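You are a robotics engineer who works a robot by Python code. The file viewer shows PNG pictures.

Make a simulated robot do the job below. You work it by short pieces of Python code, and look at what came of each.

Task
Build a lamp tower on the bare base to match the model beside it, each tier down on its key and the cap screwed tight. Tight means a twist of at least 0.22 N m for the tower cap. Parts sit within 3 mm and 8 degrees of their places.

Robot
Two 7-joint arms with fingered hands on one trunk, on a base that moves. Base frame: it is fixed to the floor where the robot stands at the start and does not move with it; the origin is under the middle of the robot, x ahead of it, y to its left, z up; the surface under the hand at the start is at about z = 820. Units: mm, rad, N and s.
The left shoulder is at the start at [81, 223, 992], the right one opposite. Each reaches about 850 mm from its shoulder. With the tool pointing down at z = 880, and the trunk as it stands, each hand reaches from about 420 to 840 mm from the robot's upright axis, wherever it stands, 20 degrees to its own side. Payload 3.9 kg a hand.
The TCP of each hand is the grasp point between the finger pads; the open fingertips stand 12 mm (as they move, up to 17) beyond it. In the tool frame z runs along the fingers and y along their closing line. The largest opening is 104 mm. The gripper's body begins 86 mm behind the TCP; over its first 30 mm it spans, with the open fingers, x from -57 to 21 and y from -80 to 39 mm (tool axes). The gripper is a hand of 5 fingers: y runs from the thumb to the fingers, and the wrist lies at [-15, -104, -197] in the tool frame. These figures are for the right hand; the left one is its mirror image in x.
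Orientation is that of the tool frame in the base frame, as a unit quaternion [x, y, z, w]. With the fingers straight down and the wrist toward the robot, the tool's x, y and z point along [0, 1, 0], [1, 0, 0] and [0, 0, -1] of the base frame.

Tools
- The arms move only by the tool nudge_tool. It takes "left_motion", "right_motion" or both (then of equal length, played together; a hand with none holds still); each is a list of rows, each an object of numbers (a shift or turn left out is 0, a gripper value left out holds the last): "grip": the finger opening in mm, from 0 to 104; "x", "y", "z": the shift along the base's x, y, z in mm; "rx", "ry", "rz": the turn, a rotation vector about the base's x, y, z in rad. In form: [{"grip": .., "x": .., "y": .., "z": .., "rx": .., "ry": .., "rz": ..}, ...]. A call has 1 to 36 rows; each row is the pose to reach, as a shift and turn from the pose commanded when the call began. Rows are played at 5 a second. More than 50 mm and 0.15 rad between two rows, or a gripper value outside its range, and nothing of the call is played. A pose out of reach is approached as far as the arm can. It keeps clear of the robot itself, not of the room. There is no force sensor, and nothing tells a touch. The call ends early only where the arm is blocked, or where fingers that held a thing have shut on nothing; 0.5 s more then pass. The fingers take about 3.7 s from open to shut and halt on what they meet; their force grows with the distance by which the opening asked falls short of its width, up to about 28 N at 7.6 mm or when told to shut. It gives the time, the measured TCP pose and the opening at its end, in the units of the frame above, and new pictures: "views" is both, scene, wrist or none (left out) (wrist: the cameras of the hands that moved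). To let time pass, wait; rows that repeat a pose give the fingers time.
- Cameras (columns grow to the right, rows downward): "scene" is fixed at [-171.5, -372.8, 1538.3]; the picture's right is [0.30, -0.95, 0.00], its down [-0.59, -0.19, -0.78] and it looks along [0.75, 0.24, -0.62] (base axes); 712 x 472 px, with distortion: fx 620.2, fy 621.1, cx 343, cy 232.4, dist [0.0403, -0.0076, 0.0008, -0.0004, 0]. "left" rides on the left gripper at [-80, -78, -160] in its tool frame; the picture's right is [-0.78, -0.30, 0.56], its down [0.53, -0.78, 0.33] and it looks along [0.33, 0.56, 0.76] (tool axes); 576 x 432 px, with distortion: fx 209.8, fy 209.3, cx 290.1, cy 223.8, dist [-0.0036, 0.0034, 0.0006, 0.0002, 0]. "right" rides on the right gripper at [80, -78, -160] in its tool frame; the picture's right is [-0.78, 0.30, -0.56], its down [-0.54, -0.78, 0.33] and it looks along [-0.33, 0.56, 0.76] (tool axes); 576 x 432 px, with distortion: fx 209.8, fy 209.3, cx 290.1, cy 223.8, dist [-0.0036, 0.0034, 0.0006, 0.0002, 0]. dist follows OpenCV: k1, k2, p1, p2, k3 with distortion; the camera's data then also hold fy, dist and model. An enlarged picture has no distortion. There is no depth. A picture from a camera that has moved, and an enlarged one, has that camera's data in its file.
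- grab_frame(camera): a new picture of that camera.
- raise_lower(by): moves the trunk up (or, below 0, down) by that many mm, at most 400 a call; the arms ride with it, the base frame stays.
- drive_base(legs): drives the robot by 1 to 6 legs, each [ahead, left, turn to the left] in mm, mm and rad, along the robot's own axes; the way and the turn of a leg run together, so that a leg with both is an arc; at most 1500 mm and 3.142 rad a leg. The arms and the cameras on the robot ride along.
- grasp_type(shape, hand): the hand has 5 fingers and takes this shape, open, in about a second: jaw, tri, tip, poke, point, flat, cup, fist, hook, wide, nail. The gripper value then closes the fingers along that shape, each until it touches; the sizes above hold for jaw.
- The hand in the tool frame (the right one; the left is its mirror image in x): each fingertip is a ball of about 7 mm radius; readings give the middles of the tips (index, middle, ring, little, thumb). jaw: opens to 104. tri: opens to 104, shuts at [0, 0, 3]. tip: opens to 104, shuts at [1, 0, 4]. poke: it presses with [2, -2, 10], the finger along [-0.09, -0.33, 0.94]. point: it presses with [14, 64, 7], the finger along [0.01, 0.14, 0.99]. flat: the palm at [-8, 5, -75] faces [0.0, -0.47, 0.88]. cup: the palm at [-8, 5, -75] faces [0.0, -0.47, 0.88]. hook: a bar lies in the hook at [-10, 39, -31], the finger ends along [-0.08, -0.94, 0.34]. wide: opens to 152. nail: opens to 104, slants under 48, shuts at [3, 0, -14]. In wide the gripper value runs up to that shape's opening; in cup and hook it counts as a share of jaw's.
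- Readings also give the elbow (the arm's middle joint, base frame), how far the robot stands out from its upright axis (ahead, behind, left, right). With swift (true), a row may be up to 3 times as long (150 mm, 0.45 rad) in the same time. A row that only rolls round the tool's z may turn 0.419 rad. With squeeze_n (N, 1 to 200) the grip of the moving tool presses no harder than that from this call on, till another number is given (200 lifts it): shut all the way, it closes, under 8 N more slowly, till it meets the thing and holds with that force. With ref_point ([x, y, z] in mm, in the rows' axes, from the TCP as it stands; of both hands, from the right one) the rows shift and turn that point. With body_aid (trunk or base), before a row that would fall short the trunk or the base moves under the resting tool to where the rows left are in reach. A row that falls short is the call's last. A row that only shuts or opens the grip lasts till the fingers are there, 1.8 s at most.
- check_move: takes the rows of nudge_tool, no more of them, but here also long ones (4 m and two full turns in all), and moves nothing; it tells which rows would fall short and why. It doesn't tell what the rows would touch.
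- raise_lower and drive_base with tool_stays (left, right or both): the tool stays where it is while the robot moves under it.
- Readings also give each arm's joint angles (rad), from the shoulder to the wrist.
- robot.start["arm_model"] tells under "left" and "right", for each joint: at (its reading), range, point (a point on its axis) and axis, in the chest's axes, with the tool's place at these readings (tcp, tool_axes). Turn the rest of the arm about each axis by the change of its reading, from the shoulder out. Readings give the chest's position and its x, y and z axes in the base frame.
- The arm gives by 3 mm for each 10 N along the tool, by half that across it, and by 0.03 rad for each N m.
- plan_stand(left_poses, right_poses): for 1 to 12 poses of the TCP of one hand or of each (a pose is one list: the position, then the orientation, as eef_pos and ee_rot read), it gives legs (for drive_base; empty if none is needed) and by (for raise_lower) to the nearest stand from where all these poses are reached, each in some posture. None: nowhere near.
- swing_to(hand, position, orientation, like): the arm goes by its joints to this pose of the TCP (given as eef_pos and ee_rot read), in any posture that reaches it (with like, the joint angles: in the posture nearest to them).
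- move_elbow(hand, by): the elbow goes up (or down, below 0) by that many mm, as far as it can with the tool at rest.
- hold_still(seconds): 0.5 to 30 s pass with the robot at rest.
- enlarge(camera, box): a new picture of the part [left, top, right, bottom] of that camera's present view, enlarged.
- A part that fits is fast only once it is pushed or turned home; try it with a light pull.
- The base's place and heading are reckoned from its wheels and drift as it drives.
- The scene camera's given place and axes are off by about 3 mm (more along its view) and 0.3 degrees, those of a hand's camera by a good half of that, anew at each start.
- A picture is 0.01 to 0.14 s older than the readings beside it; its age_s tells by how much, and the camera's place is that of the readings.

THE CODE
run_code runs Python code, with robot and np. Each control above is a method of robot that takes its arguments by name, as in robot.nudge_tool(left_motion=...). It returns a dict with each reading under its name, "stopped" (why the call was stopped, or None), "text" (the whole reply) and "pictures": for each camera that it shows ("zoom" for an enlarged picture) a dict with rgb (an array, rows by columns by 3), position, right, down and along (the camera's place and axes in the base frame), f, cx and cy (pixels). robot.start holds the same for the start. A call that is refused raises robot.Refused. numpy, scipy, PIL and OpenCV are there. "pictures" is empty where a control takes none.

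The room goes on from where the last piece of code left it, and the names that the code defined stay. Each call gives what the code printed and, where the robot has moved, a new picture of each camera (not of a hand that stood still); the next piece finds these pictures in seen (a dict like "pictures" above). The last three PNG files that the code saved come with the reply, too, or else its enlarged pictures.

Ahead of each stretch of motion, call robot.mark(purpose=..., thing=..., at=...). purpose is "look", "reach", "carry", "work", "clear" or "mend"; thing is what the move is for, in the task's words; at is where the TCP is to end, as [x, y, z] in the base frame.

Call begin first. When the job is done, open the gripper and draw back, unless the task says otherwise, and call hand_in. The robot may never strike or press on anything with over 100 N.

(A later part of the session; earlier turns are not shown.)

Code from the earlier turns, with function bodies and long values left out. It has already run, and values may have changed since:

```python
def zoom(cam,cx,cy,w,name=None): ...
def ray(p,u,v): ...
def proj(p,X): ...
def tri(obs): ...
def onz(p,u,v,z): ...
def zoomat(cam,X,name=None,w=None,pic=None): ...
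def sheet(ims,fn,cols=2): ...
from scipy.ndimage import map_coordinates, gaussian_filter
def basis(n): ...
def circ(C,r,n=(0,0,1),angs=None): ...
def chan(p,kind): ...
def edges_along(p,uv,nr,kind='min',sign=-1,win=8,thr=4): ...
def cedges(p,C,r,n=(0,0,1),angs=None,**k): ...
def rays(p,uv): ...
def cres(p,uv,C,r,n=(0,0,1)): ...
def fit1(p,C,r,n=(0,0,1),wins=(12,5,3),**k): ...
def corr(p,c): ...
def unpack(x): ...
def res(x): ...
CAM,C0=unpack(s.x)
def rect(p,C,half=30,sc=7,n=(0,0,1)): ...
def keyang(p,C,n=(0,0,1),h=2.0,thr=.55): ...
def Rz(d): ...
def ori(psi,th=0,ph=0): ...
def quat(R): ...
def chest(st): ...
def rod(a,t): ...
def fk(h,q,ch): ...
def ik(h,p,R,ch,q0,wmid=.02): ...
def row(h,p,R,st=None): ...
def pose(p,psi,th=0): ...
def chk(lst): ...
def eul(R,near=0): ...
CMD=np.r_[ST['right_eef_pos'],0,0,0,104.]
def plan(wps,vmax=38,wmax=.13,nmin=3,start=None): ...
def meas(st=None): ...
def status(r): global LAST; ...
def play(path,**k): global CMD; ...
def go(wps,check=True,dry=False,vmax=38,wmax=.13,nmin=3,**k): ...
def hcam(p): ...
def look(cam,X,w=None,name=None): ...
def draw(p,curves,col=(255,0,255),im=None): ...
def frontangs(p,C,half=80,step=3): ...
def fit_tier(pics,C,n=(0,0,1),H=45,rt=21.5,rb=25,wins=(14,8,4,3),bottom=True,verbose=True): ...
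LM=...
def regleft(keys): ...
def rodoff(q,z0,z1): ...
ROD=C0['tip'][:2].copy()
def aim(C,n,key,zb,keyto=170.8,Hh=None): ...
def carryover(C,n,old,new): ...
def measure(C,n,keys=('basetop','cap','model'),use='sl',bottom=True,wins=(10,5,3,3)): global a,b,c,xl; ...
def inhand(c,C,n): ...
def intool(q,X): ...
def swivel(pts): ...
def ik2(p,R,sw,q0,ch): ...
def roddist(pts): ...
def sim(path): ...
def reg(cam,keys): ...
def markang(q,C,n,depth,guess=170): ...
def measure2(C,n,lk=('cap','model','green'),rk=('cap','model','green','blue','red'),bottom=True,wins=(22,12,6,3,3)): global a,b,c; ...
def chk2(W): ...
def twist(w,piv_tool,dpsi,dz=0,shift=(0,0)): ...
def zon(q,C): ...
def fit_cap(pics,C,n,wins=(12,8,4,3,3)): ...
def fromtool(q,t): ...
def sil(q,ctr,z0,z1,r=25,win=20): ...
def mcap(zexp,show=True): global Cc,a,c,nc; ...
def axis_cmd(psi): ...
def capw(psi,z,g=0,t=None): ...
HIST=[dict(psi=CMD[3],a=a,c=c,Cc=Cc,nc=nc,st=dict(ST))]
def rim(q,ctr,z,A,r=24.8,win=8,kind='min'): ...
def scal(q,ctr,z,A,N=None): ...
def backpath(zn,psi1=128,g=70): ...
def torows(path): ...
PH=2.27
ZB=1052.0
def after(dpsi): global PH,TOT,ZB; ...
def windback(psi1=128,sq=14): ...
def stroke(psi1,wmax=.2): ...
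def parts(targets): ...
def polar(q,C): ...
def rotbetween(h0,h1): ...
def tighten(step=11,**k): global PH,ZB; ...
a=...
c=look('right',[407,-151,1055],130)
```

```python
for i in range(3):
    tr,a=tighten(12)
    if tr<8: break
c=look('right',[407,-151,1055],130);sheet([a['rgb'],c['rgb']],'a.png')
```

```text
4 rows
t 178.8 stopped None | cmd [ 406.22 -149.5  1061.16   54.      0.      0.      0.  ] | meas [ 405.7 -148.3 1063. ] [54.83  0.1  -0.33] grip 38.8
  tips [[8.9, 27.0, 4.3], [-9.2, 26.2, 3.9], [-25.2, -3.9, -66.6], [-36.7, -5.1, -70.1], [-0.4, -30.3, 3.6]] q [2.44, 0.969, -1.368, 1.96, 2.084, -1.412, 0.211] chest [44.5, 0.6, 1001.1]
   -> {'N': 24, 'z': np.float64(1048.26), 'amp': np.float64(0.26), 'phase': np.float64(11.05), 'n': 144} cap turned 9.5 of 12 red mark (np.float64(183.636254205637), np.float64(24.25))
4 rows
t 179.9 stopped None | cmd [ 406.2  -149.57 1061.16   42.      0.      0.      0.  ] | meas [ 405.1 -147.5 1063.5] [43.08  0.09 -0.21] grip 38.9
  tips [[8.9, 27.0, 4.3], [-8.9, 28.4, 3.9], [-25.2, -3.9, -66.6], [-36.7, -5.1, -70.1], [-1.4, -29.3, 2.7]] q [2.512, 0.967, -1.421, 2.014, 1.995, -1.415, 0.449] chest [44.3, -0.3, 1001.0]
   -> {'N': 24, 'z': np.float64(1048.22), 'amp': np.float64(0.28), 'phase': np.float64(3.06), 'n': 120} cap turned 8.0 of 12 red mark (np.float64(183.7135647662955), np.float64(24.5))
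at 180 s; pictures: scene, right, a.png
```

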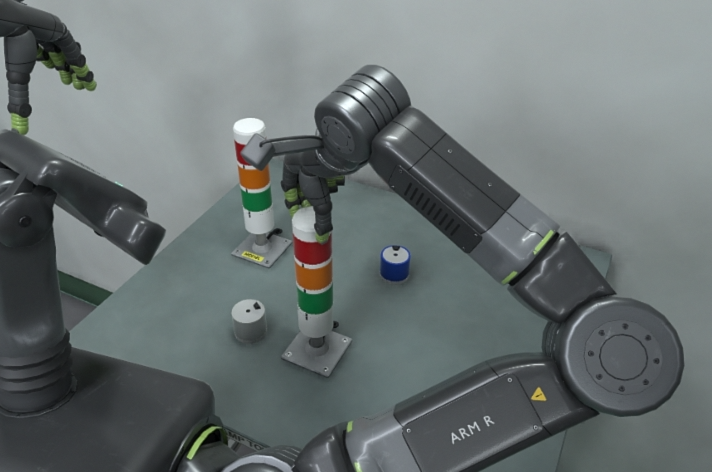

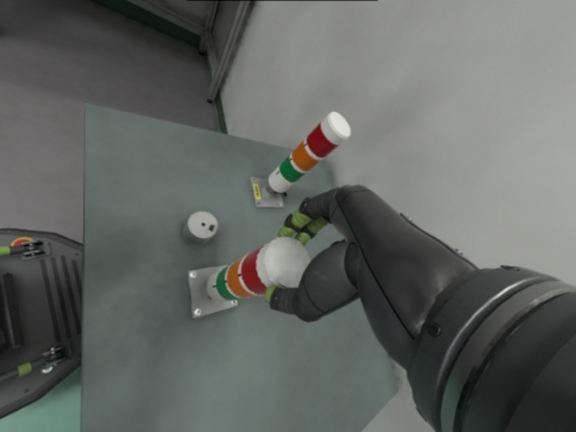

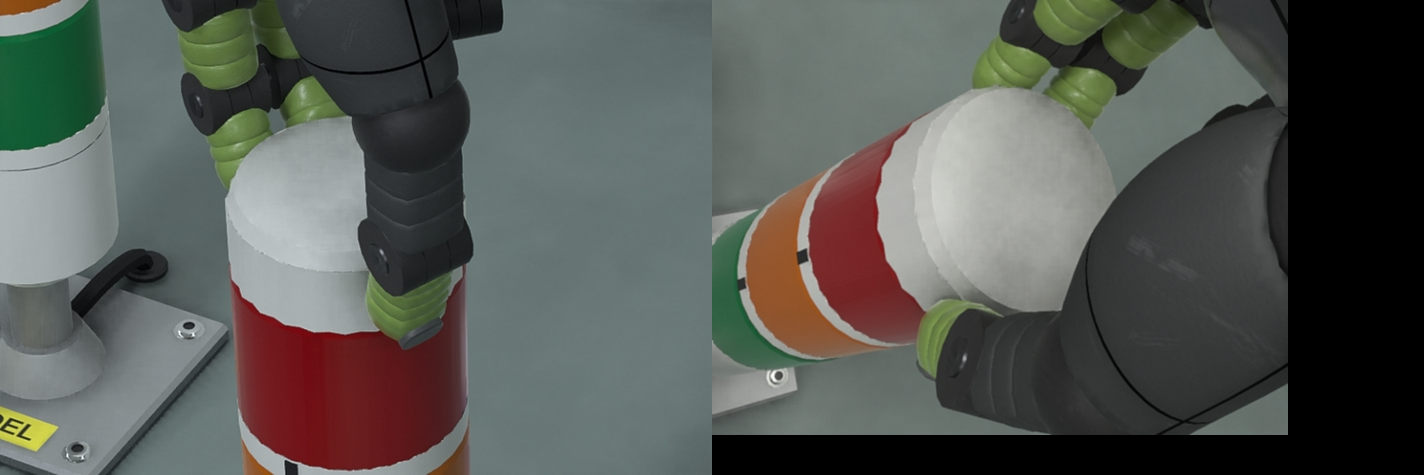

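```python
tr,a=tighten(11)
c=look('right',[407,-151,1055],130);sheet([a['rgb'],c['rgb']],'a.png')
```

```text
4 rows
t 181.1 stopped None | cmd [ 406.22 -149.62 1061.16   31.      0.      0.      0.  ] | meas [ 404.3 -145.6 1062.8] [31.85  0.17 -0.3 ] grip 38.9
  tips [[9.0, 26.0, 4.1], [-7.4, 28.2, 4.0], [-25.2, -3.9, -66.6], [-36.7, -5.1, -70.1], [4.5, -30.3, 3.5]] q [2.56, 0.946, -1.447, 2.054, 1.916, -1.452, 0.679] chest [43.4, 1.3, 1001.0]
   -> {'N': 24, 'z': np.float64(1048.23), 'amp': np.float64(0.3), 'phase': np.float64(0.17), 'n': 81} cap turned 2.9 of 11 red mark (np.float64(183.46013617096565), np.float64(24.5))
at 181 s; pictures: scene, right, a.png
```

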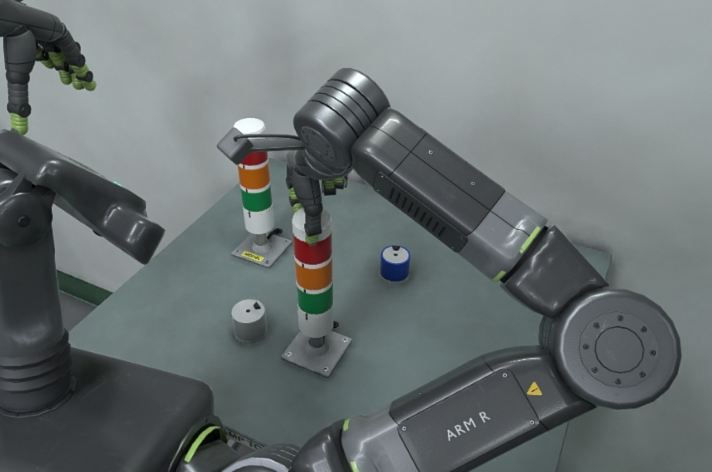

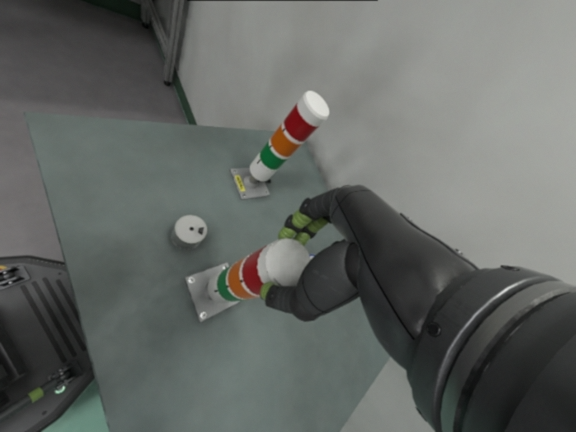

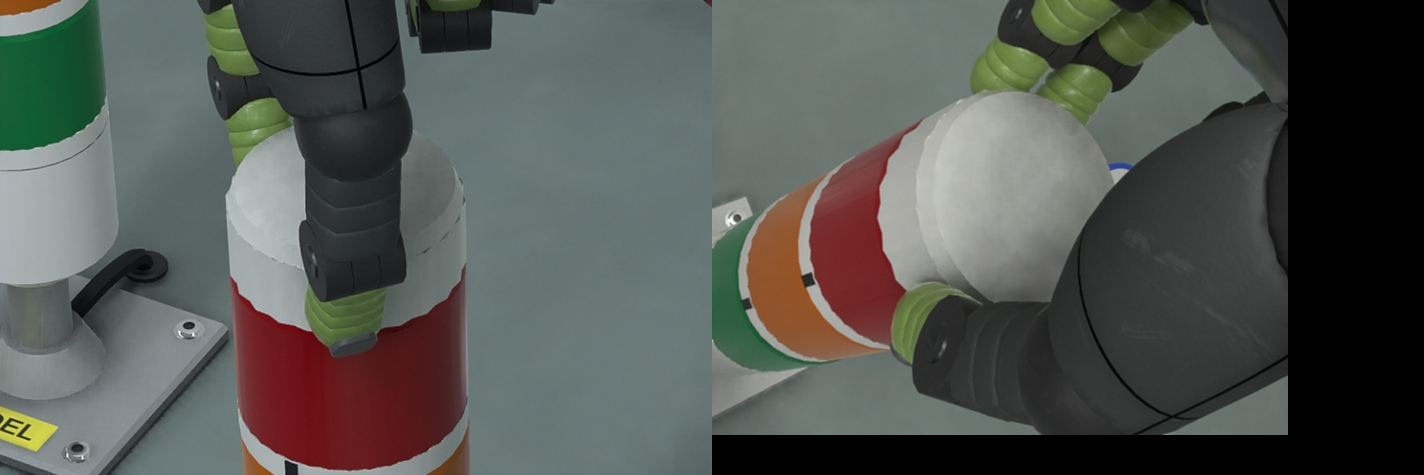

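```python
robot.mark(purpose='clear',thing='tower cap',at=[400,-290,1130])
w=CMD.copy();w[6]=80
r=play(np.array([w]))
r=go([[406,-156,1105,31,0,0,88],[400,-290,1130,31,0,0,100]])
a=look('scene',[407,-151,1055],118);print(scal(a,ROD,ZB,np.arange(145,258,.5),24))
Cs,ns=fit_cap([a],[*ROD,1068.3],[0,0,1.],wins=(5,3));print(zon(a,Cs))
a2=look('scene',[407,-151,965],150);up=np.array([0,0,1.])
print('marks: base',markang(a2,C0['basetop'],up,3),[markang(a2,np.r_[ROD,z],up,41.5) for z in (958.8,1003.6,1048.4)])
a3=look('scene',[480,-80,950],400)
S=look('scene',C0['blue'],118);print('blue',fit1(S,C0['blue'],21.5)[0]-C0['blue'])
S=look('scene',LM['model'][0],118);print('model',fit1(S,LM['model'][0],23)[0]-LM['model'][0])
sheet([a['rgb'],a2['rgb'],a3['rgb'],look('left',[407,-151,960],200)['rgb']],'a.png')
```

```text
t 182.9 stopped None | cmd [ 406.22 -149.62 1061.16   31.      0.      0.     80.  ] | meas [ 404.  -148.2 1063.4] [31.08  0.17 -0.3 ] grip 79.9
  tips [[9.1, 46.8, 3.9], [-8.0, 47.1, 3.6], [-25.4, -6.7, -56.4], [-35.4, -8.9, -62.3], [0.0, -47.7, 3.1]] q [2.566, 0.946, -1.449, 2.054, 1.911, -1.461, 0.691] chest [44.3, 0.6, 1000.6]
7 rows
t 185.4 stopped None | cmd [ 400. -290. 1130.   31.    0.    0.  100.] | meas [ 398.6 -289.8 1131.7] [31.08  0.17 -0.3 ] grip 100.4
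  tips [[9.3, 56.4, 3.8], [-9.2, 56.5, 4.5], [-24.8, -7.1, -55.2], [-35.4, -8.9, -62.3], [-0.5, -57.4, 2.3]] q [2.655, 1.147, -1.398, 1.763, 2.016, -1.738, 0.283] chest [44.3, -0.4, 1001.8]
{'N': 24, 'z': np.float64(1048.41), 'amp': np.float64(0.27), 'phase': np.float64(0.36), 'n': 226}
cap top [ 408.5  -149.96 1067.12] tilt [-0.06 -0.02] off [1.54 0.75] [87] 0.033
[ 406.91 -150.57 1068.42]
marks: base (np.float64(169.92573820840778), np.float64(7.5)) [(np.float64(170.31161823190186), np.float64(7.75)), (np.float64(169.19966834524143), np.float64(7.75)), (np.float64(167.46444561308138), np.float64(7.75))]
blue [-0.02 -0.17  0.  ]
model [-0.22  0.11  0.  ]
at 185 s; pictures: scene, right, a.png
```

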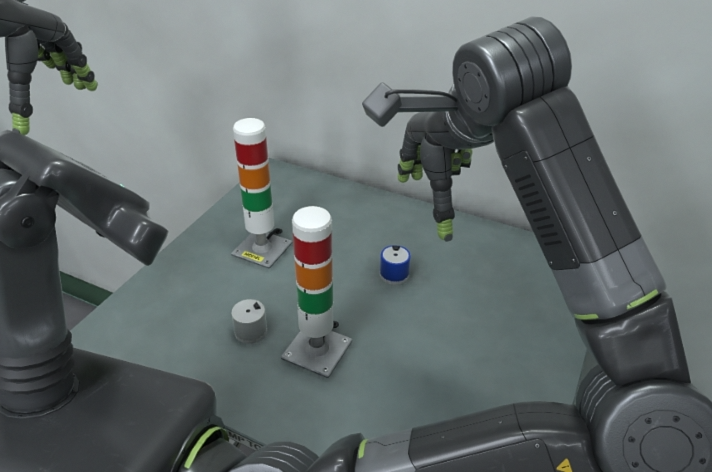

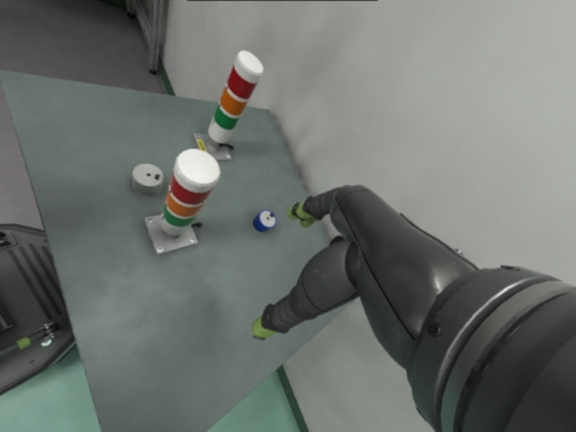

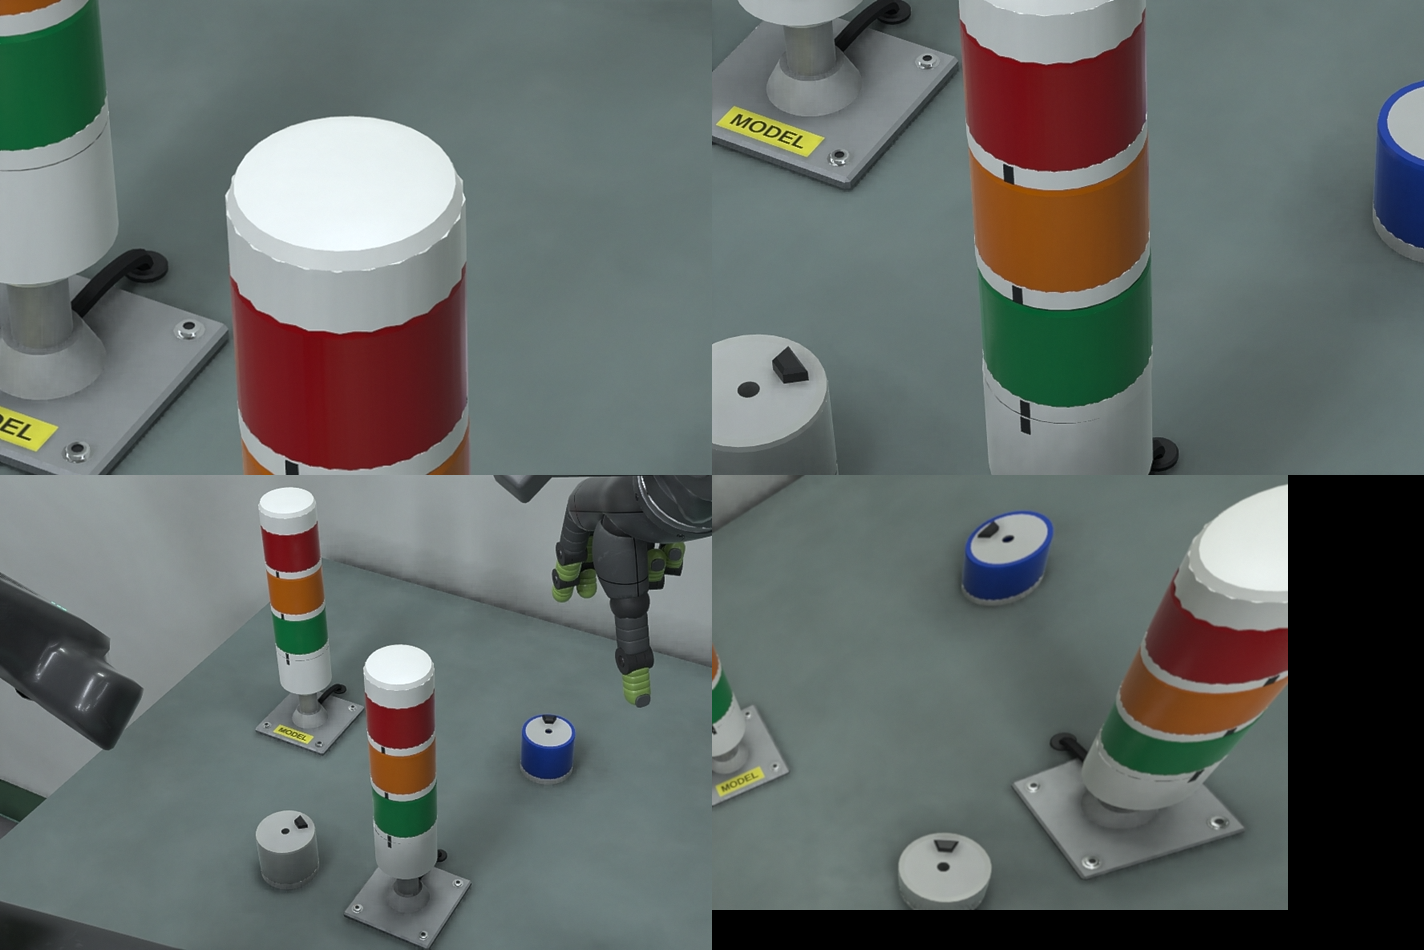

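Request:
hand_in()

```text
Handed in.
```

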